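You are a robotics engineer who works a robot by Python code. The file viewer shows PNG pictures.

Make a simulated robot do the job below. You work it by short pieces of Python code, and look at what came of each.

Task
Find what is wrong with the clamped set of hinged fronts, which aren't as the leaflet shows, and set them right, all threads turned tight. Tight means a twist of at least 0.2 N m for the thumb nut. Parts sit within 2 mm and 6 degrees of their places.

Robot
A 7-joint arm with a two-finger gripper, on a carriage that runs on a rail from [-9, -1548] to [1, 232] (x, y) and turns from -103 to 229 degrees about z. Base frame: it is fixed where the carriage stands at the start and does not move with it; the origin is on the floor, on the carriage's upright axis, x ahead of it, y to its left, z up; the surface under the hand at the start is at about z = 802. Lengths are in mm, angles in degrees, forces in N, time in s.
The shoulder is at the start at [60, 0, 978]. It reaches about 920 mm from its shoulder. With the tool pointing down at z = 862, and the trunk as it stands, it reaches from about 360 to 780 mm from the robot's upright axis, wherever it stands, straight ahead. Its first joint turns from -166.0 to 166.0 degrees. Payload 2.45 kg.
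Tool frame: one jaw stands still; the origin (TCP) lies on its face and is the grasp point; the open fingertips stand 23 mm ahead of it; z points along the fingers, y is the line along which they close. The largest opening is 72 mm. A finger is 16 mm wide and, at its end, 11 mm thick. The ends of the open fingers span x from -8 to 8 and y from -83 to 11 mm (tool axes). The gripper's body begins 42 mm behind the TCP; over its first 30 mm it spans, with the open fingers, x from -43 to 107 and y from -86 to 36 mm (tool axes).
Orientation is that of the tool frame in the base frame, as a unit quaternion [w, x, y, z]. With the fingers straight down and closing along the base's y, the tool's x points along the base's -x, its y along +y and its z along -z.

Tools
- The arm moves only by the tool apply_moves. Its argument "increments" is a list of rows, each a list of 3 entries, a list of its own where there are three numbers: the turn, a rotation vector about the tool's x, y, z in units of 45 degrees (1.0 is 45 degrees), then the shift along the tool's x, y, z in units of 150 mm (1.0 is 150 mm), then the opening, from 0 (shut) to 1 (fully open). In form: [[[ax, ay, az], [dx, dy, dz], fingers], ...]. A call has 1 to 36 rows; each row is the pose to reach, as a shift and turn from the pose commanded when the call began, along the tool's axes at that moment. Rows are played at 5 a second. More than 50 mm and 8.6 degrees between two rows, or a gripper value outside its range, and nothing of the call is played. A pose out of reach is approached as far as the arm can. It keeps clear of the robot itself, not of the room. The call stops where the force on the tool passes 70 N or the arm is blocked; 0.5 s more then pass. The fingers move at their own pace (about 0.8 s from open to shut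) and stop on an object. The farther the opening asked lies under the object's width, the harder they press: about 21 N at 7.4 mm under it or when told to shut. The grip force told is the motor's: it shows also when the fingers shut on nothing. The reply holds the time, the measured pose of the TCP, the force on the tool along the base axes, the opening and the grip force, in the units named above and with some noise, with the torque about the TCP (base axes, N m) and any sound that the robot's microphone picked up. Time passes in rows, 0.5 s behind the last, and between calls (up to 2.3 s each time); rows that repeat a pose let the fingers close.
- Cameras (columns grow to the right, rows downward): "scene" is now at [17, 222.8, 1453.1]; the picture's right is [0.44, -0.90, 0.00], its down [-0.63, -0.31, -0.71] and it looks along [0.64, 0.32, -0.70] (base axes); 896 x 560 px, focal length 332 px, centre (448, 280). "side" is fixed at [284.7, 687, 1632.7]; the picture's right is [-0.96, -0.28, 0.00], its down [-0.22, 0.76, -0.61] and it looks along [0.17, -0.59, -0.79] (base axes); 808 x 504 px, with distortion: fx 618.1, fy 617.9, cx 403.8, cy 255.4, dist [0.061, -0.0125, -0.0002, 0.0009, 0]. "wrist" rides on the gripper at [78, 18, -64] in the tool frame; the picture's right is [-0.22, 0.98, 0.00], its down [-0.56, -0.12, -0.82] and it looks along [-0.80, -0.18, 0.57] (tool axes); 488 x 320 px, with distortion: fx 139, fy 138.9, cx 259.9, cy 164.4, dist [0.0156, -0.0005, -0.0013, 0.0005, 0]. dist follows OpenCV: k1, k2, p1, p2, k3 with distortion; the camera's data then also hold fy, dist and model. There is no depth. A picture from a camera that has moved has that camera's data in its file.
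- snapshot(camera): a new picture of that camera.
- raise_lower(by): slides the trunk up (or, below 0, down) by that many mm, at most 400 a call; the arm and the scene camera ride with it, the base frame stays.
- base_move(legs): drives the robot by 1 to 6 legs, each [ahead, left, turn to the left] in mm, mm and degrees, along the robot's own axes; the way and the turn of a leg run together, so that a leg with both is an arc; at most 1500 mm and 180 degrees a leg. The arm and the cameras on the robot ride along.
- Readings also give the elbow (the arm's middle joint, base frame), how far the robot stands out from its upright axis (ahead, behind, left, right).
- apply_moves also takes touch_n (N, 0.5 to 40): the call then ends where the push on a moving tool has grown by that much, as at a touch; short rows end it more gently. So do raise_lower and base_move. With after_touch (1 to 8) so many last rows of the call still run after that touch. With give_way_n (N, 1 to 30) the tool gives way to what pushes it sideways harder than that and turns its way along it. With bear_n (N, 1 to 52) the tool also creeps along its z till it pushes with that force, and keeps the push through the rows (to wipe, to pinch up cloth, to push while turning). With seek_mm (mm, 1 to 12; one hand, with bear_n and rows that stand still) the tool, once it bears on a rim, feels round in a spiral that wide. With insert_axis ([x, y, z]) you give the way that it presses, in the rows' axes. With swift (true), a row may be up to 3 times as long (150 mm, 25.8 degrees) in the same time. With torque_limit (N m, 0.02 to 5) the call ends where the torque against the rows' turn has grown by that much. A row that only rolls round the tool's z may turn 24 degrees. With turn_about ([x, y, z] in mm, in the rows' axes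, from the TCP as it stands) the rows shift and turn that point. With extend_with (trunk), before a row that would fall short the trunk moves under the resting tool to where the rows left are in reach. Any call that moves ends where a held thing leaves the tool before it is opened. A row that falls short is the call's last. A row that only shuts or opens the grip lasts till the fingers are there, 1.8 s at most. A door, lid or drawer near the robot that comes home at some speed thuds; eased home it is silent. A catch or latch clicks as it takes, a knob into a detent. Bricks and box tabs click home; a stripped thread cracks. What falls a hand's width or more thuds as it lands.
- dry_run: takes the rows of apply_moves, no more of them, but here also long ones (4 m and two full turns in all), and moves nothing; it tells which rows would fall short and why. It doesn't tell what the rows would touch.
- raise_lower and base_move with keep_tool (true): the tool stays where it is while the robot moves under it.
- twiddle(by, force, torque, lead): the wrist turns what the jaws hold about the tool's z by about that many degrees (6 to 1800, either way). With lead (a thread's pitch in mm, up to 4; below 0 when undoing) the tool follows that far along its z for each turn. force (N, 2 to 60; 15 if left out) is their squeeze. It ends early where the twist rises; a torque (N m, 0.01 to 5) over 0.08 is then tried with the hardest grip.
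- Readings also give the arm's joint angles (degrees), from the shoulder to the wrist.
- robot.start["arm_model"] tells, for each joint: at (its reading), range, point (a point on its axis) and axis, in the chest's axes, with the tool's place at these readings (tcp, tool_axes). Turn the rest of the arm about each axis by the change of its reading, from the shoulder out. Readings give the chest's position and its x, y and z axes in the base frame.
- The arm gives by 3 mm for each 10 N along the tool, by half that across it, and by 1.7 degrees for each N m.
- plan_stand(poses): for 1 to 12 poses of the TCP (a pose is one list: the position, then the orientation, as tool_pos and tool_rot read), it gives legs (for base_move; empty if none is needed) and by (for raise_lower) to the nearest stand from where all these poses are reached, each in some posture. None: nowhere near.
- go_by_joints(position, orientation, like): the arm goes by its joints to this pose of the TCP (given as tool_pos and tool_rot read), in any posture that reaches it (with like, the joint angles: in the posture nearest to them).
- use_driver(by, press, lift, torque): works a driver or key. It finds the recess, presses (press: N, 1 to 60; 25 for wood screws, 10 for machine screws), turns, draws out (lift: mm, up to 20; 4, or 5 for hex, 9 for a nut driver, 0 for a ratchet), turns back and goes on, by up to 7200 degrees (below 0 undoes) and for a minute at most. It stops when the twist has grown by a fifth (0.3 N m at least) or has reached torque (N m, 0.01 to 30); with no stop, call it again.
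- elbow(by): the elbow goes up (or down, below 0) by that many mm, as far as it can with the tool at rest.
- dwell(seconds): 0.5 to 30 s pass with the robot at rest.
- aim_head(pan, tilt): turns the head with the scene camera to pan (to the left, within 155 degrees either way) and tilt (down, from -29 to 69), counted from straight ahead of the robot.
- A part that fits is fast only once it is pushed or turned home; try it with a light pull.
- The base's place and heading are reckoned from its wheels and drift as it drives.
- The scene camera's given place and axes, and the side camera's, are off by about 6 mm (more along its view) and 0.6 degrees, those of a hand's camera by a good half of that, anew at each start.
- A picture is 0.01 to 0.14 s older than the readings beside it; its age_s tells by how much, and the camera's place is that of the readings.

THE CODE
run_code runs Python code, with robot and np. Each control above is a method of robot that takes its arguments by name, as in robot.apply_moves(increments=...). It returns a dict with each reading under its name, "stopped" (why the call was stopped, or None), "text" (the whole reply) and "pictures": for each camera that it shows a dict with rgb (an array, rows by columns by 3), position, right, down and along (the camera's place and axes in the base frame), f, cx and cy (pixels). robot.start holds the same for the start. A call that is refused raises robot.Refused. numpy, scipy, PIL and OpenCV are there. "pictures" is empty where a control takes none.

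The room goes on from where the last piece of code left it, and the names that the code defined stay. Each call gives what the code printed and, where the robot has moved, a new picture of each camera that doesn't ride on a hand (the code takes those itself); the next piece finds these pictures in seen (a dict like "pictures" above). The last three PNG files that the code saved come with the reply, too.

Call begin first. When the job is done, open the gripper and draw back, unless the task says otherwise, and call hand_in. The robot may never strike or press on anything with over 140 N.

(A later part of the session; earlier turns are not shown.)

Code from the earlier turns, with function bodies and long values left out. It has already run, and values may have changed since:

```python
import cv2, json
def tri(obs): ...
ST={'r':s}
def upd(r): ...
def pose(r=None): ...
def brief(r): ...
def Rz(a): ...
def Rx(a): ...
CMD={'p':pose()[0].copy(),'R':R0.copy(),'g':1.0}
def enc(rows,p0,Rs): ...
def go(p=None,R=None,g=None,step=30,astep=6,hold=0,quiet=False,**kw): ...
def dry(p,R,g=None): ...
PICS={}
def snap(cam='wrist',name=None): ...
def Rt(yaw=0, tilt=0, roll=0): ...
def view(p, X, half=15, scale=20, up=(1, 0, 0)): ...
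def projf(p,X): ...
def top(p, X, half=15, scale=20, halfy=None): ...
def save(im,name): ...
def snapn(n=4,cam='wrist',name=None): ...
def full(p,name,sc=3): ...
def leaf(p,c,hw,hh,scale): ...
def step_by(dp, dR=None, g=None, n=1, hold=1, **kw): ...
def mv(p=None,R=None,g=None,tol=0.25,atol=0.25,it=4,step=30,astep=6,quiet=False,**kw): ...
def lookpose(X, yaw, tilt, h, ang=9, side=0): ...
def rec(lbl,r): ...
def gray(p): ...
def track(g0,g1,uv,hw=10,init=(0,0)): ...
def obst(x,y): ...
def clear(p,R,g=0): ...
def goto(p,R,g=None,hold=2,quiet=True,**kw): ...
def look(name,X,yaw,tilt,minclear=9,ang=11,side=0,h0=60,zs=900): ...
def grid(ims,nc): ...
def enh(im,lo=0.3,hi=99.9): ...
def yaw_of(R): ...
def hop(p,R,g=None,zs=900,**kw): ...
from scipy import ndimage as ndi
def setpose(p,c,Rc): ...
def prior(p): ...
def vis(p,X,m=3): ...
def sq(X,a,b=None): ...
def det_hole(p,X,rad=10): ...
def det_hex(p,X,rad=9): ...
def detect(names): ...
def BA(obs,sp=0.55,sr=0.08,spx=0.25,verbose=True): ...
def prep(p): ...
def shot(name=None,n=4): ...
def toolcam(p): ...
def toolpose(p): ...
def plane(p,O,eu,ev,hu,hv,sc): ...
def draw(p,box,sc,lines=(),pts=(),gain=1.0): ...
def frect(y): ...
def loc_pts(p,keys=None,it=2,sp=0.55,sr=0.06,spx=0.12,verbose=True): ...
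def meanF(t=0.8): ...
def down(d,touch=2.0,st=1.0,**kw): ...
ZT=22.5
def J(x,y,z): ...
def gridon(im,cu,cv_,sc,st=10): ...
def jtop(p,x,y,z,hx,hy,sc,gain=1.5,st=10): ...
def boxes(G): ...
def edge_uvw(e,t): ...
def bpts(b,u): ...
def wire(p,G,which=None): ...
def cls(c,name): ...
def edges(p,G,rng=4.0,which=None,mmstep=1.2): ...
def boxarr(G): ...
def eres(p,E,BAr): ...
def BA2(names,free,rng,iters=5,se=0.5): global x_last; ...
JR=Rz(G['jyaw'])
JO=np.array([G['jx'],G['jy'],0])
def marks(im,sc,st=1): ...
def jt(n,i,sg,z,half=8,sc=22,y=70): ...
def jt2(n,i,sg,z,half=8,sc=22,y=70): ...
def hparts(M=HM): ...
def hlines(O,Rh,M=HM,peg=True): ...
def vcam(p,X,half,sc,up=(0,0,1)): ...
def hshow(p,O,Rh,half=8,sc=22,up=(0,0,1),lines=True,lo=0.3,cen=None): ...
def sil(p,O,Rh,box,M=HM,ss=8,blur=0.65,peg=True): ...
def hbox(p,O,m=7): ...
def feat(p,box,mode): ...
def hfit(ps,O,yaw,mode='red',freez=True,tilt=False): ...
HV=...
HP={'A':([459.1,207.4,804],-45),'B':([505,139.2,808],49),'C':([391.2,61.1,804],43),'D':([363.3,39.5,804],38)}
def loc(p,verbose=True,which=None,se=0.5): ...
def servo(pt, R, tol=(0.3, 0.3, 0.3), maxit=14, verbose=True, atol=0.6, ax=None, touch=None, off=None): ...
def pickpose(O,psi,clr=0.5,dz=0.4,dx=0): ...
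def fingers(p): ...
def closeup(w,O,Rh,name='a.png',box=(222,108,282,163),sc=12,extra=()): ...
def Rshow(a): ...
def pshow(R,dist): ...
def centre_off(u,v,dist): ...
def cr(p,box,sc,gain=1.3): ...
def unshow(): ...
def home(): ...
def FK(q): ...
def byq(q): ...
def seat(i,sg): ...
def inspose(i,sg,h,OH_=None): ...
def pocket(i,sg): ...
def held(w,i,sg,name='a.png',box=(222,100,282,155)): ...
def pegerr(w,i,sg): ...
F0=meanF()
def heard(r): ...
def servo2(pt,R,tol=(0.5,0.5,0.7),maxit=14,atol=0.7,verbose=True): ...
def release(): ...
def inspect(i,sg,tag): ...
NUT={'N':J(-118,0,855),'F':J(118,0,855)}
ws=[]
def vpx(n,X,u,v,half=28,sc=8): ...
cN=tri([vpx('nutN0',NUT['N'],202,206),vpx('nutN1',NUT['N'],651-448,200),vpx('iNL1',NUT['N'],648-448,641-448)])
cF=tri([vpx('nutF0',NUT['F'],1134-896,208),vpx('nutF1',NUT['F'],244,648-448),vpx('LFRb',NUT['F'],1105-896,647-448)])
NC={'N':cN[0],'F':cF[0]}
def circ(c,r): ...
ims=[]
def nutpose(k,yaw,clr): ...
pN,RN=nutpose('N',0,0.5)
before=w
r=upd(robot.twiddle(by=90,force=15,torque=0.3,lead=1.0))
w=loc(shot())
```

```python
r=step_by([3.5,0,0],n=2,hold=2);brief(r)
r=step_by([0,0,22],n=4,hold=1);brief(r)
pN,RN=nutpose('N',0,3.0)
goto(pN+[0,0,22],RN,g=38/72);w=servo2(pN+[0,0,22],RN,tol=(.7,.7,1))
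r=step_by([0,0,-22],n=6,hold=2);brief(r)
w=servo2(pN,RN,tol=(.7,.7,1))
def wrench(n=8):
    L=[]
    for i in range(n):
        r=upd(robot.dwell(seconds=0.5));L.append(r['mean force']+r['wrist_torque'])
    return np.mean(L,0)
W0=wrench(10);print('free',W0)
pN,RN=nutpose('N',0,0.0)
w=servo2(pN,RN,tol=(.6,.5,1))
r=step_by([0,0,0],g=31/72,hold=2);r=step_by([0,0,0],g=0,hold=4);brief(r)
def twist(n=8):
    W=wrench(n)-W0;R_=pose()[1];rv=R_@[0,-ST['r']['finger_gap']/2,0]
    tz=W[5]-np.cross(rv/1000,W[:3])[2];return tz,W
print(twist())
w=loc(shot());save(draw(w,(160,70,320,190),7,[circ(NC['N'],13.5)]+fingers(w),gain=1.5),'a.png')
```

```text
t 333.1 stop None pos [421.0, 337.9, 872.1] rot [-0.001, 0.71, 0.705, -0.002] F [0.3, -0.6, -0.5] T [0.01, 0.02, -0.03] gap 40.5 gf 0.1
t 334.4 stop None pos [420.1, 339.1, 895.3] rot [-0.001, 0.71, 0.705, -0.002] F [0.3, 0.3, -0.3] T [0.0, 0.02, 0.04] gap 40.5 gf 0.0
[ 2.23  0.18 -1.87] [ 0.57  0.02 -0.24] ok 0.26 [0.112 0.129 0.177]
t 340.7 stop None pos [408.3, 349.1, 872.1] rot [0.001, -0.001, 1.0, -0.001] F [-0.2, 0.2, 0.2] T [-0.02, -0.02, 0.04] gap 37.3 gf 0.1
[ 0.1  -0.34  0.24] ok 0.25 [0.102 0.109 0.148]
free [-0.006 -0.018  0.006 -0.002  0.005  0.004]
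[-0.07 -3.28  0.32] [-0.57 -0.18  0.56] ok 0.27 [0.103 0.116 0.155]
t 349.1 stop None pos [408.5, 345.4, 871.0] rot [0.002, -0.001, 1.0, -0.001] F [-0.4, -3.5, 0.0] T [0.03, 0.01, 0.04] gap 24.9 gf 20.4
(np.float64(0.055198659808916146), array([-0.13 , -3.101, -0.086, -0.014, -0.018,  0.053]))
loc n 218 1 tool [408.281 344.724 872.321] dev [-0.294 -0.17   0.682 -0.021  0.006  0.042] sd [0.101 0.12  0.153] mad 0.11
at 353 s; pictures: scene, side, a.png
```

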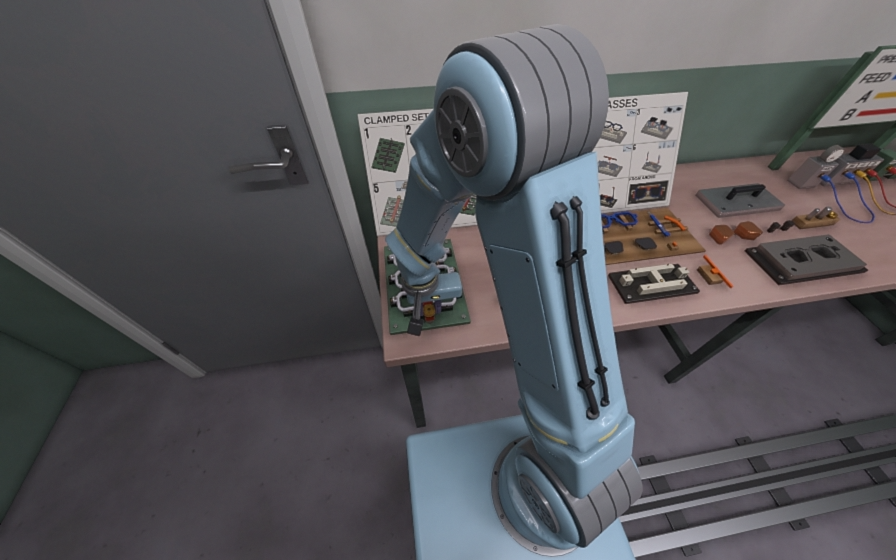

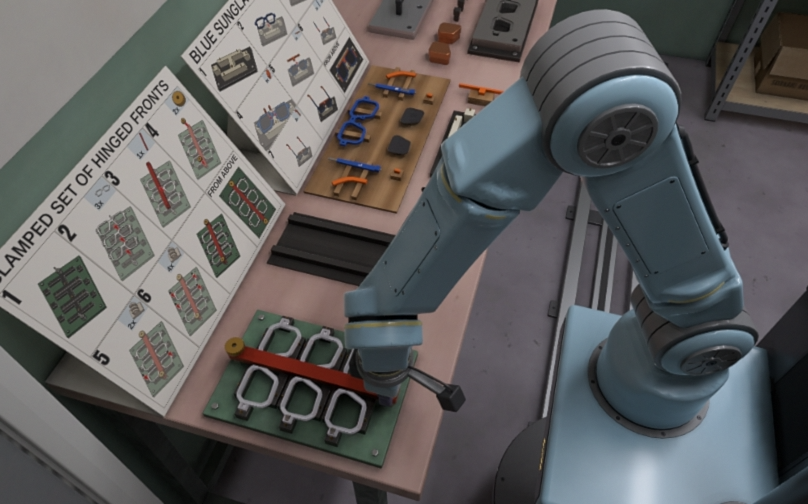

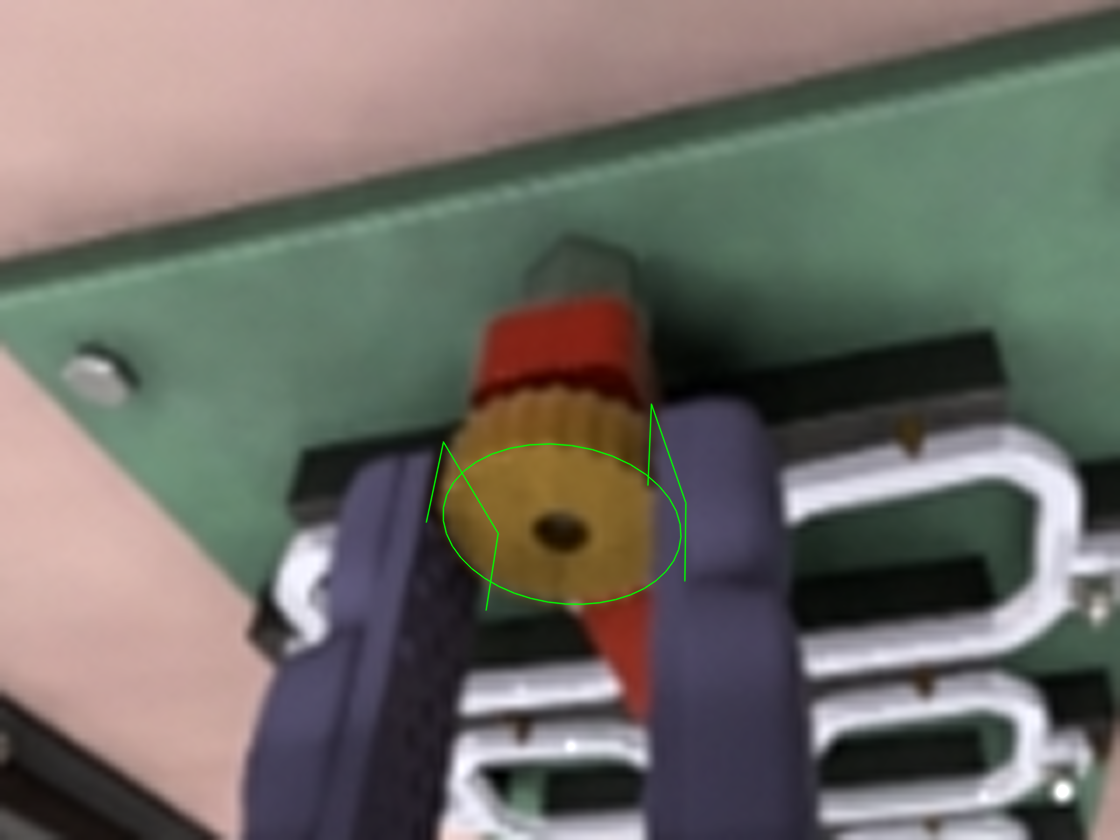

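```python
def turn(a,n=2,**kw):
    g=ST['r']['finger_gap']
    rows=[[[0,0,a*i/n/45],[0,0,0],0.0] for i in range(1,n+1)];rows+=[rows[-1]]
    r=upd(robot.apply_moves(increments=rows,turn_about=[0,-g/2,0],**kw));return r
def tighten(steps,da=2,target=0.29):
    for i in range(steps):
        r=turn(da);tz,W=twist(5)
        print(i,'yaw',round(yaw_of(pose()[1]),1),'twist',round(tz,3),'F',W[:3].round(1),'gap',r['finger_gap'],heard(r),r['stopped'])
        if tz>=target or heard(r) or r['stopped']: break
tighten(8)
w=loc(shot());save(draw(w,(160,70,320,190),7,[circ(NC['N'],13.5)]+fingers(w),gain=1.5),'a.png')
```

```text
0 yaw -1.6 twist 0.111 F [-0.2 -3.2  0. ] gap 25.3 [] None
1 yaw -3.4 twist 0.093 F [ 1.8 -0.4  0. ] gap 25.3 [] None
2 yaw -5.6 twist 0.105 F [ 0.7 -3.2  0.4] gap 25.3 [] None
3 yaw -7.7 twist 0.122 F [ 0.3 -2.5  0. ] gap 25.6 [] None
4 yaw -9.4 twist 0.09 F [ 0.5 -0.3  0.2] gap 25.6 [] None
5 yaw -11.5 twist 0.081 F [ 0.1 -3.1  0.3] gap 25.6 [] None
6 yaw -13.6 twist 0.104 F [ 0.1 -2.9  0.2] gap 25.9 [] None
7 yaw -15.6 twist 0.093 F [-1.3 -2.7  2.7] gap 25.9 [] None
loc n 177 0 tool [411.759 344.923 871.457] dev [ 0.059 -0.122 -0.282 -0.016  0.014  0.018] sd [0.104 0.093 0.194] mad 0.12
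at 379 s; pictures: scene, side, a.png
```

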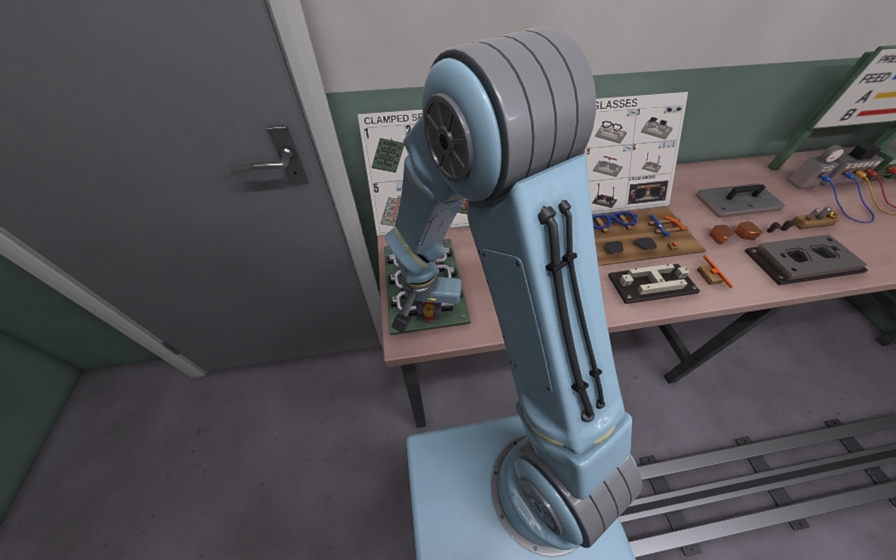

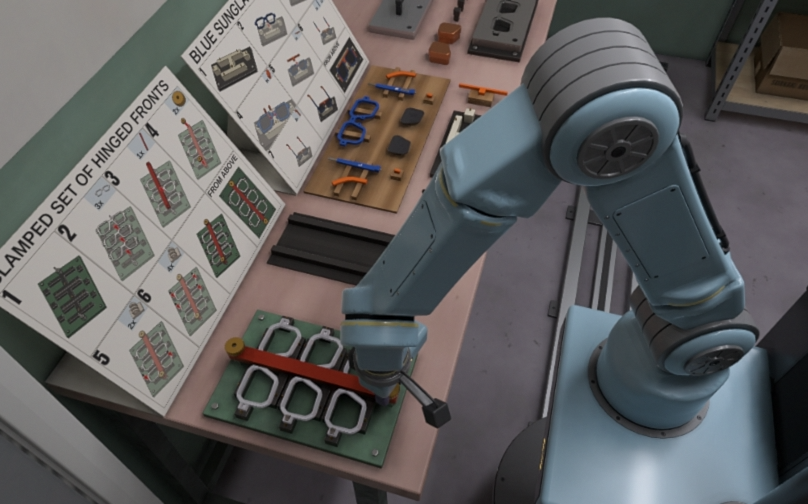

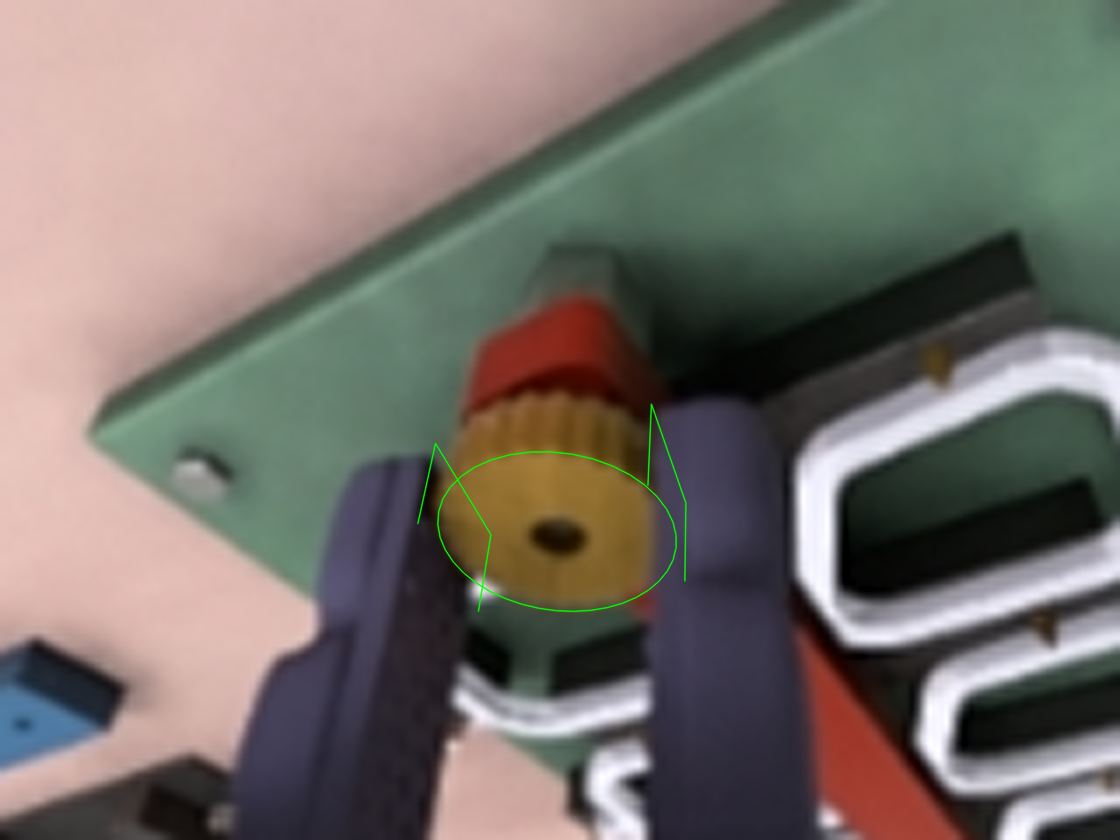

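```python
def unwrap(p,k,span=55,r=13.3):
    c=NC[k];d=p['position']-c;a0=np.degrees(np.arctan2(d[1],d[0]));a=a0+np.arange(-span,span,0.25);z=np.linspace(861,848,60)
    P=np.stack([c[0]+r*np.cos(np.radians(a))[None]+0*z[:,None],c[1]+r*np.sin(np.radians(a))[None]+0*z[:,None],z[:,None]+0*a[None]],-1)
    uv=projf(p,P.reshape(-1,3)).reshape(len(z),len(a),2).astype(np.float32);im=cv2.remap(p['rgb'].astype(np.float32),uv[...,0],uv[...,1],cv2.INTER_CUBIC)
    return im,a
def phase(p,k,span=40,N=24):
    im,a=unwrap(p,k,span);g=im[18:46].mean((0,2));g=g-ndi.gaussian_filter1d(g,30);wv=np.hanning(len(g))
    sp={n:np.sum(g*wv*np.exp(-1j*np.radians(a)*n)) for n in range(16,36)};nb=max(sp,key=lambda n:abs(sp[n]))
    return round(float((-np.degrees(np.angle(sp[N]))/N)%(360/N)),1),nb,round(abs(sp[N])/len(g),2)
for nm,p_ in[('nutN0',PICS['nutN0']),('nutN1',PICS['nutN1']),('iNL1',PICS['iNL1']),('before',before),('now',w)]: print(nm,phase(p_,'N'))
ims=[unwrap(p_,'N')[0] for p_ in(PICS['nutN1'],before,w)]
for i in range(4):
    r=turn(2.5);w=loc(shot(n=6),False);print('yaw',round(yaw_of(toolpose(w)[1]),1),'gap',r['finger_gap'],r['wrist_torque'],phase(w,'N'));ims.append(unwrap(w,'N')[0])
save(cv2.resize(np.vstack([enh(i) for i in ims]),None,fx=2.5,fy=2),'a.png')
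```

```text
nutN0 (6.9, 24, np.float64(0.88))
nutN1 (5.8, 22, np.float64(0.42))
iNL1 (3.5, 24, np.float64(0.21))
before (5.7, 24, np.float64(0.71))
now (14.4, 24, np.float64(0.99))
yaw -17.8 gap 25.9 [-0.06, 0.05, 0.15] (14.8, 24, np.float64(0.88))
yaw -20.3 gap 25.9 [-0.04, -0.01, 0.14] (14.2, 24, np.float64(0.81))
yaw -22.9 gap 25.9 [-0.02, 0.03, 0.13] (14.5, 24, np.float64(0.8))
yaw -25.4 gap 25.9 [-0.06, 0.02, 0.08] (14.1, 24, np.float64(0.89))
at 382 s; pictures: scene, side, a.png
```

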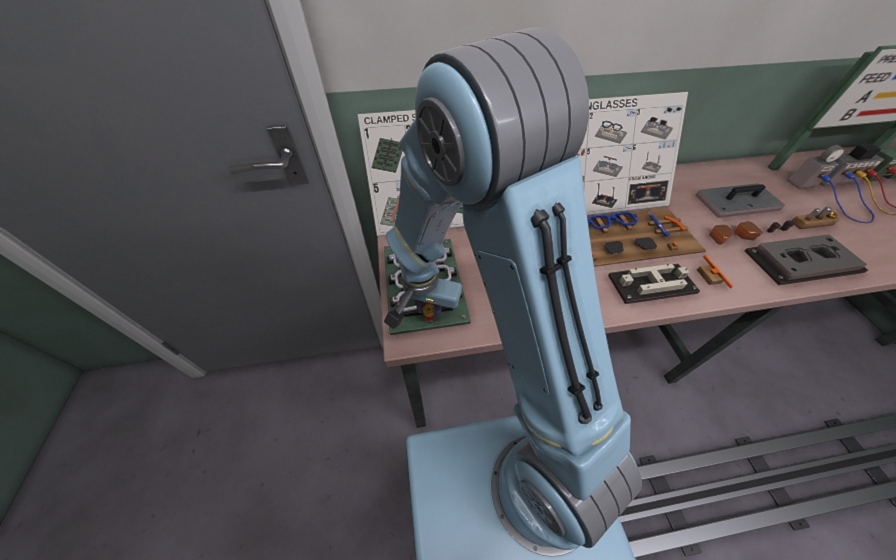

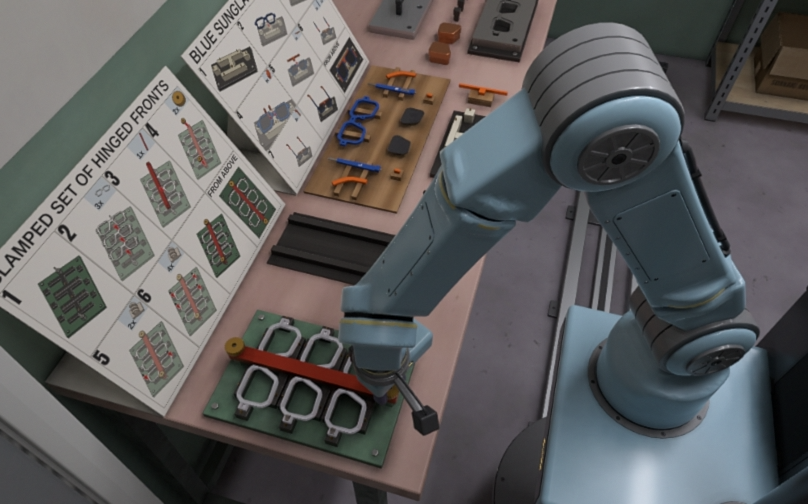

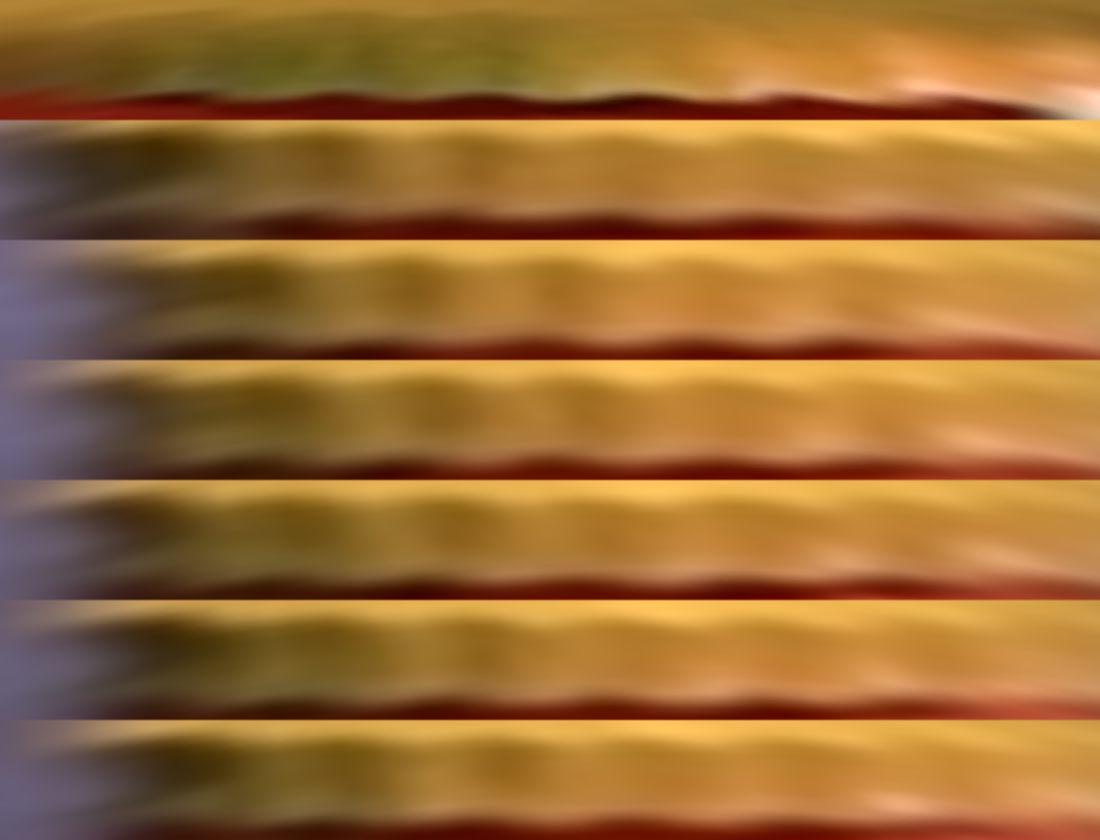

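```python
def regrip(k,yaw,dz=0.0):
    g=ST['r']['finger_gap']
    r=step_by([0,0,0],g=37/72,hold=3)
    r=step_by(pose()[1]@[0,3,0],n=2,hold=1)
    p0,Rs=pose();c=p0+Rs@[0,-16,0];a0=yaw_of(Rs);n=max(1,int(abs(yaw-a0)/6)+1)
    rows=[(c-Rz((yaw-a0)*i/n)@Rs@[0,-16,0],Rz((yaw-a0)*i/n)@Rs,37/72) for i in range(1,n+1)];rows+=[rows[-1]]
    r=upd(robot.apply_moves(increments=enc(rows,p0,Rs)))
    p_,R_=nutpose(k,yaw,-0.5);w=servo2(p_+[0,0,dz],R_,tol=(.6,.5,.8),maxit=6)
    step_by([0,0,0],g=31/72,hold=2);r=step_by([0,0,0],g=0,hold=4);print('gap',r['finger_gap'],'gf',r['gripper_force'],'twist',twist(4))
    return loc(shot(n=6),False)
w=regrip('N',10,dz=-1.5);print(phase(w,'N'))
for lim in(0.15,0.15):
    r=turn(20,n=16,torque_limit=lim);print(lim,r['stopped'],r['wrist_torque'],r['contact_force'],r['finger_gap'],heard(r))
    w=loc(shot(n=6),False);print('yaw',round(yaw_of(toolpose(w)[1]),1),phase(w,'N'))
    print([upd(robot.dwell(seconds=0.5))['wrist_torque'][2] for i in range(8)])
```

```text
[-0.22 -1.99  1.84] [-0.54 -1.05  0.75] [-0.95 -0.11 -0.2 ] [ 0.44 -0.6  -1.28] [ 0.41 -0.64  0.91] [ 0.13 -0.22  0.12] ok 0.37 [0.093 0.117 0.131]
gap 25.0 gf 20.8 twist (np.float64(-0.011534049298170819), array([ 0.423, -2.447,  0.116, -0.008,  0.008, -0.011]))
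(14.5, 23, np.float64(0.68))
0.15 stopped in row 8: the torque grew by the amount asked; the commanded pose is now the measured one [0.01, 0.07, -0.19] [0.1, -0.7, -0.1] 24.5 []
yaw 2.2 (0.7, 23, np.float64(0.76))
[-0.08, -0.08, -0.06, -0.02, -0.04, -0.02, -0.03, -0.01]
0.15 stopped in row 2: the torque grew by the amount asked; the commanded pose is now the measured one [-0.01, -0.04, -0.11] [-0.1, -0.4, 0.0] 24.5 []
yaw 1.9 (1.1, 23, np.float64(0.77))
[-0.12, -0.04, -0.04, -0.03, -0.04, -0.04, -0.03, -0.04]
at 404 s; pictures: scene, side
```

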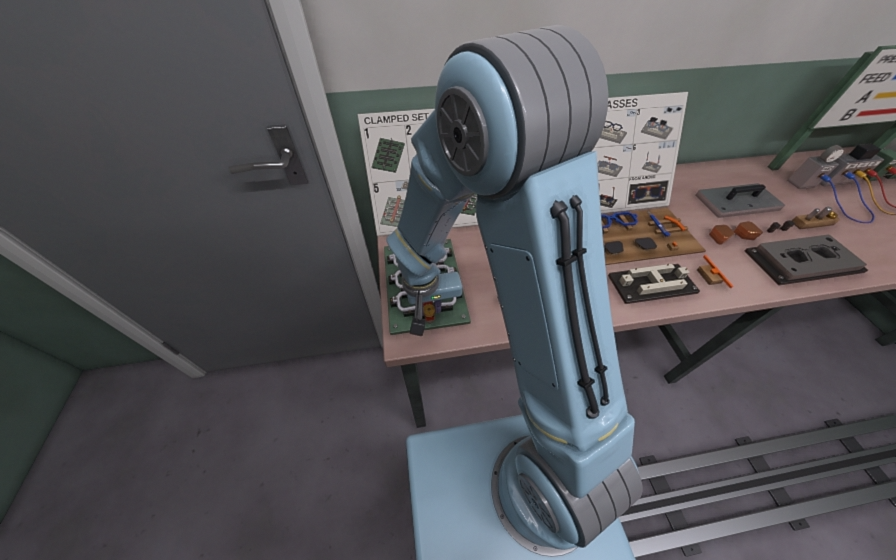

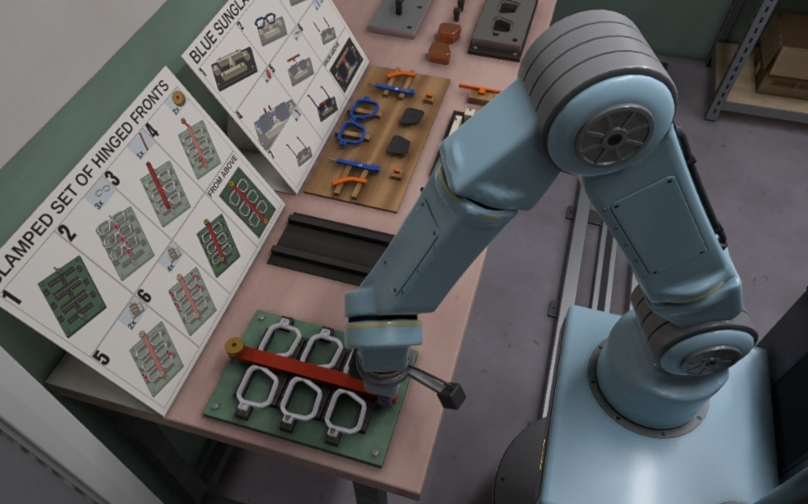

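```python
print('rest',twist(4))
r=turn(24,n=12,torque_limit=0.25);print(r['stopped'],r['wrist_torque'],r['contact_force'],r['finger_gap'],heard(r))
w=loc(shot(n=6),False);print('yaw',round(yaw_of(toolpose(w)[1]),1),phase(w,'N'))
print([upd(robot.dwell(seconds=0.5))['wrist_torque'][2] for i in range(6)])
```

```text
rest (np.float64(-0.03702291411368603), array([-0.361, -0.117, -0.046, -0.008, -0.015, -0.042]))
stopped in row 3: the torque grew by the amount asked; the commanded pose is now the measured one [-0.05, 0.0, -0.12] [1.0, 0.7, 0.4] 24.5 []
yaw 0.6 (14.9, 23, np.float64(0.73))
[-0.11, -0.01, -0.05, -0.02, -0.02, -0.02]
at 410 s; pictures: scene, side
```

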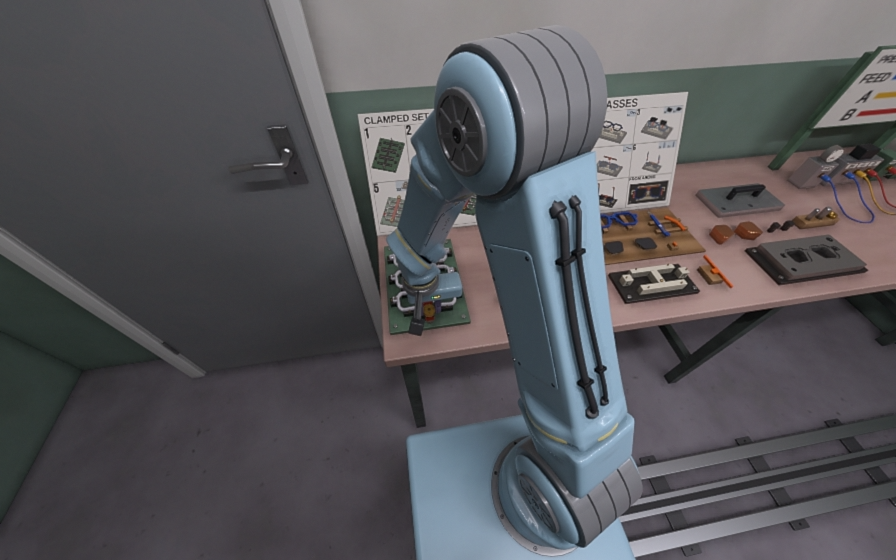

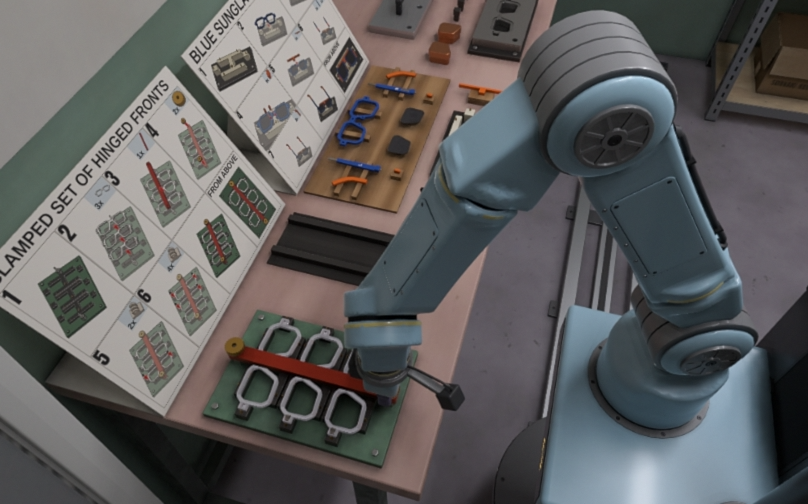

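```python
print('rest',twist(4)[0])
r=turn(20,n=10,torque_limit=0.33);print(r['stopped'],r['wrist_torque'],r['contact_force'],r['finger_gap'],heard(r))
w=loc(shot(n=6),False);print('yaw',round(yaw_of(toolpose(w)[1]),1),phase(w,'N'))
def turn_now(a,n=2):
    g=ST['r']['finger_gap'];rows=[[[0,0,a*i/n/45],[0,0,0],0.0] for i in range(1,n+1)]
    return upd(robot.apply_moves(increments=rows,turn_about=[0,-g/2,0]))
r=turn_now(4,2);print(r['stopped'],r['wrist_torque'],r['contact_force'],r['finger_gap'],heard(r))
r=step_by([0,0,0],g=37/72,hold=3);r=step_by(pose()[1]@[0,3,0],n=2,hold=1);brief(r)
w=loc(shot(n=6),False);print('yaw',round(yaw_of(toolpose(w)[1]),1),phase(w,'N'))
r=step_by([0,0,35],n=5);brief(r)
```

```text
rest -0.03540858167564919
stopped in row 3: the torque grew by the amount asked; the commanded pose is now the measured one [0.03, -0.03, -0.12] [-0.4, 0.6, -0.1] 24.5 []
yaw -0.7 (12.6, 23, np.float64(0.76))
None [0.01, -0.02, 0.31] [-1.4, -0.8, -0.7] 24.5 []
t 415.7 stop None pos [411.0, 347.9, 870.6] rot [0.003, 0.039, 0.999, 0.0] F [-0.2, 0.0, -0.3] T [-0.02, -0.03, 0.01] gap 37.1 gf 0.1
yaw -4.5 (11.6, 23, np.float64(0.74))
t 417.1 stop None pos [411.8, 347.7, 904.7] rot [0.003, 0.039, 0.999, 0.0] F [0.3, 0.3, 0.8] T [0.04, 0.0, 0.0] gap 37.1 gf 0.1
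at 417 s; pictures: scene, side
```

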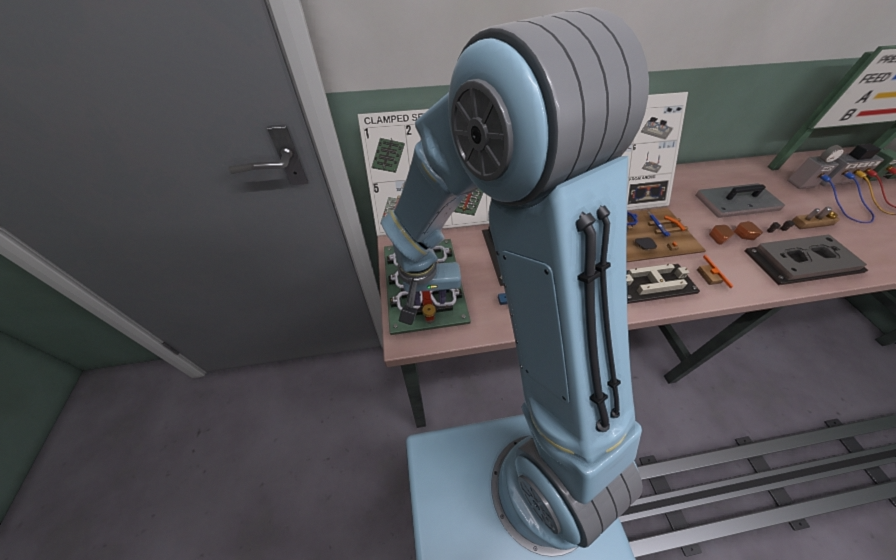

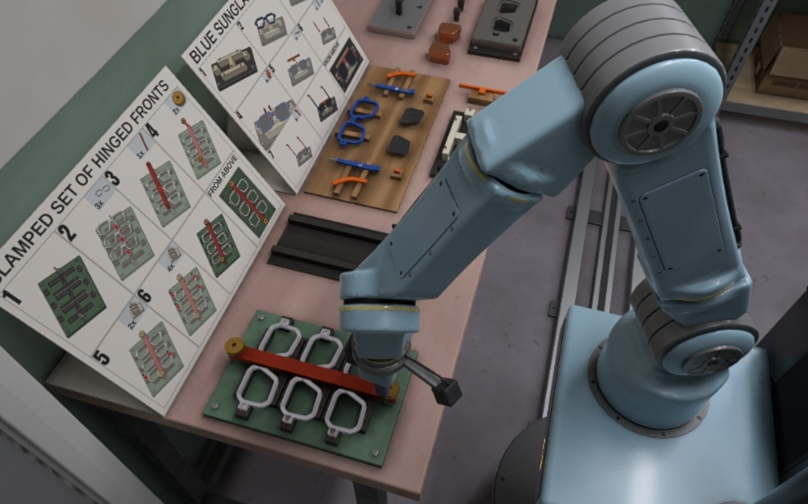

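```python
pN,RN=nutpose('F',0,3.0)
hop(pN+[0,0,22],RN,g=38/72,zs=910);w=servo2(pN+[0,0,22],RN,tol=(.7,.7,1));print(ST['r']['joint angles'])
r=step_by([0,0,-23],n=6,hold=2);brief(r)
W0=wrench(6);print(W0)
pN,RN=nutpose('F',0,-0.3)
w=servo2(pN+[0,0,-1.3],RN,tol=(.6,.6,.8),maxit=8);print('phase',phase(w,'F'))
step_by([0,0,0],g=31/72,hold=2);r=step_by([0,0,0],g=0,hold=4);print('gap',r['finger_gap'],'gf',r['gripper_force'],'twist',twist(4))
w=loc(shot(n=6));print(phase(w,'F'));save(draw(w,(160,70,320,190),7,[circ(NC['F'],13.5)]+fingers(w),gain=1.5),'a.png')
r=turn(24,n=12,torque_limit=0.25);print(r['stopped'],r['wrist_torque'],r['contact_force'],r['finger_gap'],heard(r))
w=loc(shot(n=6),False);print('yaw',round(yaw_of(toolpose(w)[1]),1),phase(w,'F'))
```

```text
[ 0.62 -0.75  1.18] [-1.23  0.32  0.23] [-0.2   0.5  -0.79] ok 0.26 [0.085 0.073 0.102]
[-13.6, 45.3, 1.9, 81.3, -18.3, 62.5, -1.1]
t 422.8 stop None pos [639.5, 344.2, 870.5] rot [0.0, 0.0, 1.0, 0.003] F [0.1, 0.2, -0.6] T [0.02, 0.0, 0.02] gap 37.1 gf 0.0
[ 0.015  0.028  0.117  0.008 -0.002 -0.01 ]
[ 0.37 -1.57 -0.34] [-0.52 -0.2  -0.51] ok 0.28 [0.06  0.06  0.078]
phase (3.9, 24, np.float64(0.6))
gap 25.7 gf 20.5 twist (np.float64(-0.011755400956896169), array([-0.253, -2.428, -0.062, -0.016, -0.003, -0.015]))
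loc n 194 0 tool [639.471 343.586 870.162] dev [-0.069 -0.092 -0.388 -0.004  0.023 -0.044] sd [0.059 0.061 0.079] mad 0.14
(4.3, 24, np.float64(0.56))
None [-0.14, 0.03, 0.11] [-2.4, -5.8, 0.4] 24.3 []
yaw -23.7 (3.1, 24, np.float64(0.62))
at 434 s; pictures: scene, side, a.png
```

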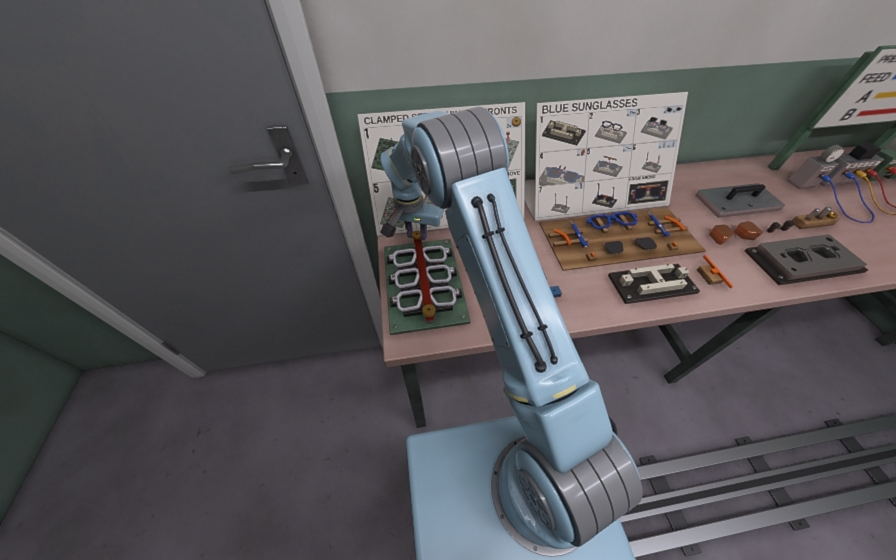

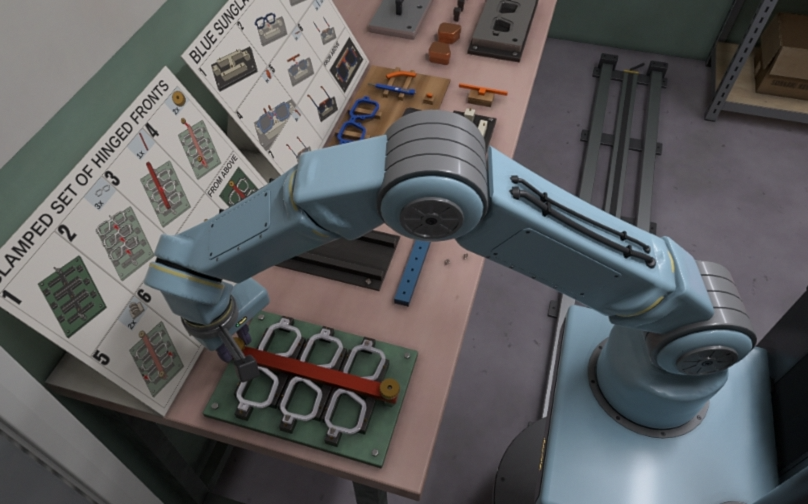

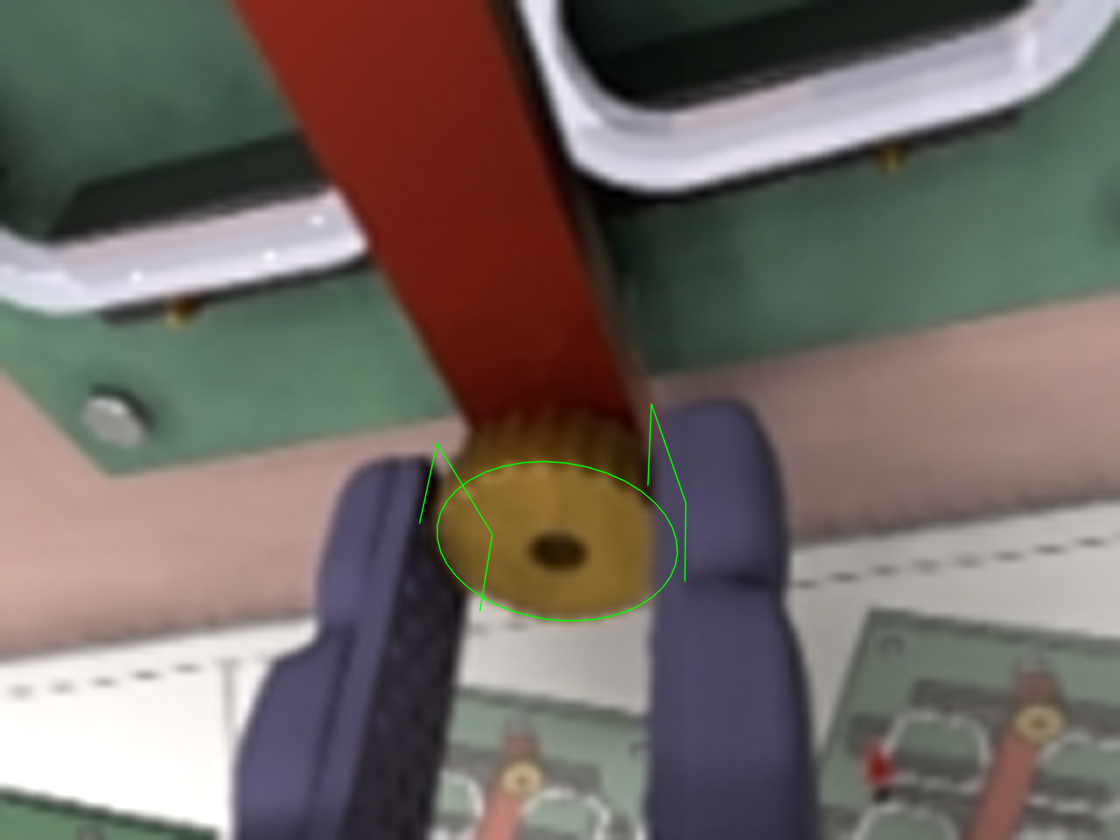

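```python
print('rest',twist(4)[0])
r=turn(20,n=10,torque_limit=0.25);print(r['stopped'],r['wrist_torque'],r['contact_force'],r['finger_gap'],heard(r))
w=loc(shot(n=6),False);print('yaw',round(yaw_of(toolpose(w)[1]),1),phase(w,'F'))
for i in range(3):
    r=turn_now(4,2);print(r['stopped'],r['wrist_torque'],r['contact_force'],r['finger_gap'],heard(r))
    w=loc(shot(n=6),False);print('yaw',round(yaw_of(toolpose(w)[1]),1),phase(w,'F'))
    rv=pose()[1]@[0,-0.0122,0];tz=r['wrist_torque'][2]-np.cross(rv,r['contact_force'])[2];print('twist',tz)
    if tz>0.28: break
```

```text
rest 0.05749162579535819
None [0.03, 0.01, 0.15] [-1.7, -6.0, 0.2] 24.3 []
yaw -43.7 (12.5, 24, np.float64(0.2))
None [-0.05, -0.03, 0.24] [-2.4, -3.9, 0.5] 24.3 []
yaw -47.6 (9.3, 25, np.float64(0.2))
twist 0.2245649309405243
None [0.0, 0.04, 0.24] [-1.0, -6.0, 0.6] 24.3 []
yaw -51.6 (4.9, 24, np.float64(0.19))
twist 0.19021942537696562
None [-0.07, 0.0, 0.28] [-0.4, -3.9, 0.1] 24.3 []
yaw -55.3 (0.7, 24, np.float64(0.15))
twist 0.24367006520083095
at 441 s; pictures: scene, side
```

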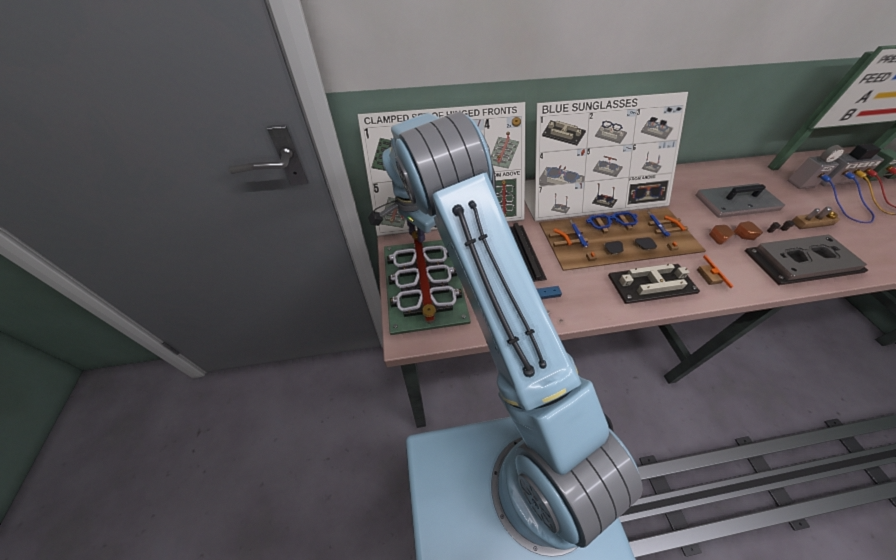

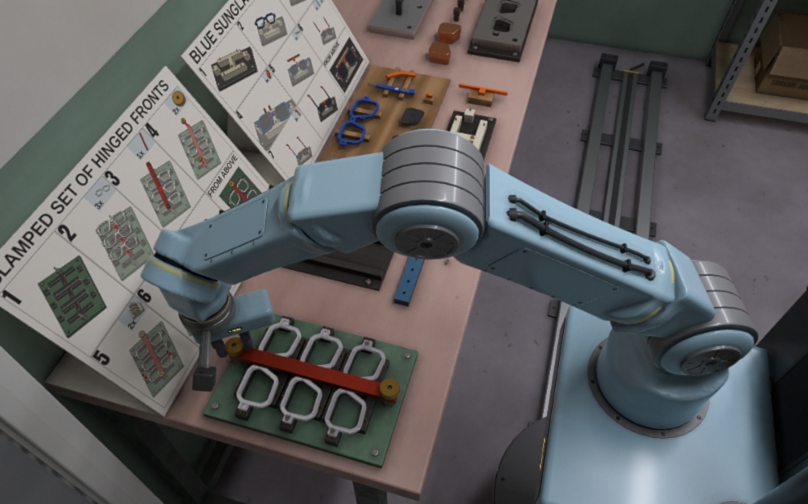

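```python
def tw(r): 
    rv=pose()[1]@[0,-r['finger_gap']/2000,0];return r['wrist_torque'][2]-np.cross(rv,r['contact_force'])[2]
hist=[]
for i in range(10):
    r=turn_now(4,2);w=loc(shot(n=6),False);hist.append(tw(r))
    print('yaw',round(yaw_of(toolpose(w)[1]),1),phase(w,'F'),'twist',round(hist[-1],3),r['contact_force'],r['finger_gap'],heard(r),r['stopped'],toolpose(w)[0]+toolpose(w)[1]@[0,-12.2,0]-NC['F'])
    if heard(r) or r['stopped'] or (len(hist)>1 and np.mean(hist[-2:])>0.295): break
```

```text
yaw -59.5 (12.3, 24, np.float64(0.18)) twist 0.254 [0.2, -3.3, -0.5] 24.3 [] None [ 0.208  0.951 11.234]
yaw -63.5 (5.9, 25, np.float64(0.14)) twist 0.238 [4.7, -3.4, -0.1] 24.3 [] None [ 0.713  0.518 11.077]
yaw -67.1 (6.4, 24, np.float64(0.21)) twist 0.233 [0.7, -3.0, 2.0] 24.3 [] None [-0.005  0.719 10.963]
yaw -71.4 (3.4, 24, np.float64(0.19)) twist 0.295 [-1.0, -4.2, 0.0] 24.3 [] None [-0.319  0.595 10.939]
yaw -75.2 (13.3, 22, np.float64(0.17)) twist 0.275 [0.6, -3.7, 0.6] 24.3 [] None [ 0.194  0.908 11.238]
yaw -79.3 (10.3, 21, np.float64(0.16)) twist 0.299 [-0.2, -4.3, -0.1] 24.3 [] None [ 0.106  0.854 11.137]
yaw -83.4 (6.7, 23, np.float64(0.14)) twist 0.314 [-0.2, -3.8, -0.2] 24.3 [] None [ 0.012  0.719 11.129]
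at 446 s; pictures: scene, side
```

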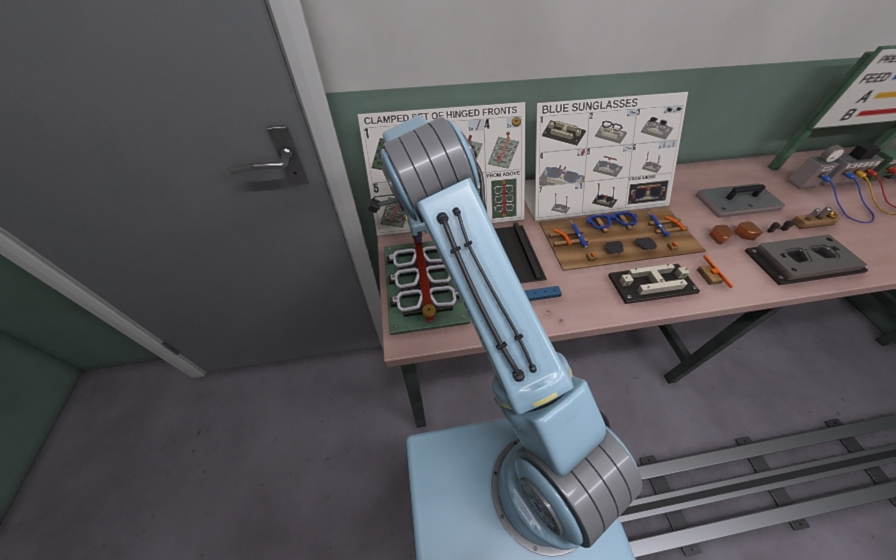

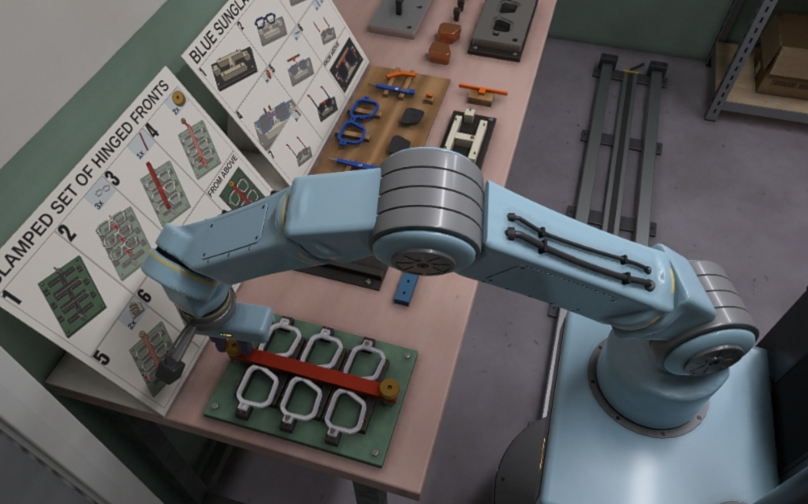

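```python
r=step_by([0,0,0],g=37/72,hold=3);r=step_by(pose()[1]@[0,3,0],n=2,hold=1);brief(r)
r=step_by([0,0,45],n=6);brief(r)
goto([560,300,930],Rt(-60,0),g=0)
mid=np.array([377,50,804.])
new=[]
for nm,X,yaw,tilt,ang,side in [('D0',[363,40,804],-58,0,12,0),('D1',[363,40,804],-20,0,14,0),('D2',[363,40,804],10,0,14,0),('D3',[391,61,804],-46,0,12,0)]:
    for h in np.arange(60,160,2.):
        p_,R_,t=lookpose(X,yaw,tilt,h,ang,side)
        if clear(p_,R_,0)>=14 and t[:,2].min()>824: break
    hop(p_,R_,zs=880);loc(shot(nm,n=6));new.append(nm)
HP['C']=hfit([PICS[n] for n in HV['C']+new],[390.8,60.9,803.9],44,freez=False)
HP['D']=hfit([PICS[n] for n in ['C0','C1','tr0','tr1','R4','tt']+new],[363,40.5,803.9],31,freez=False)
def htop(p,O,yaw,lines=True,half=8,sc=22):
    R_=Rz(yaw);im=np.ascontiguousarray(np.clip(enh(plane(p,np.array(O)+[0,0,1.4],R_[:,0],-R_[:,1],half,half,sc)),0,255).astype(np.uint8))
    c=half*sc-0.5
    if lines: cv2.rectangle(im,(int(c-3*sc),int(c-4*sc)),(int(c+3*sc),int(c+4*sc)),(0,255,0),1)
    return im
save(grid([htop(PICS[n],*HP['C']) for n in['D0','D1','D2','D3','C1','C2','C3','tr1']]+[htop(PICS[n],*HP['D']) for n in['D0','D1','D2','D3','C0','C1','C2','tr1']],4),'a.png')
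```

```text
t 448.2 stop None pos [654.1, 333.7, 871.7] rot [0.0, 0.669, 0.744, 0.001] F [-0.4, 0.4, -0.1] T [0.02, 0.02, -0.03] gap 37.1 gf 0.0
t 449.7 stop None pos [654.7, 333.5, 914.6] rot [0.001, 0.669, 0.744, 0.001] F [0.6, -0.1, 0.8] T [-0.03, -0.01, 0.01] gap 37.1 gf 0.1
loc n 120 2 tool [368.56  -11.594 887.69 ] dev [ 0.105  1.128 -0.052  0.012 -0.012  0.019] sd [0.195 0.112 0.264] mad 0.06
loc n 175 6 tool [394.488   8.052 887.623] dev [ 0.157  0.161 -0.261 -0.008 -0.038  0.029] sd [0.124 0.09  0.134] mad 0.07
loc n 186 5 tool [415.46   27.052 855.58 ] dev [ 0.202  0.275  1.1    0.013 -0.023  0.007] sd [0.155 0.095 0.157] mad 0.09
loc n 137 3 tool [408.324  12.647 889.042] dev [-0.47   0.876 -0.065  0.012 -0.039 -0.022] sd [0.119 0.111 0.219] mad 0.07
11 views [390.906  60.536 803.9  ] yaw 42.4 tilt [] res 0.56
8 views [363.364  40.381 803.9  ] yaw 29.3 tilt [] res 0.58
at 462 s; pictures: scene, side, a.png
```

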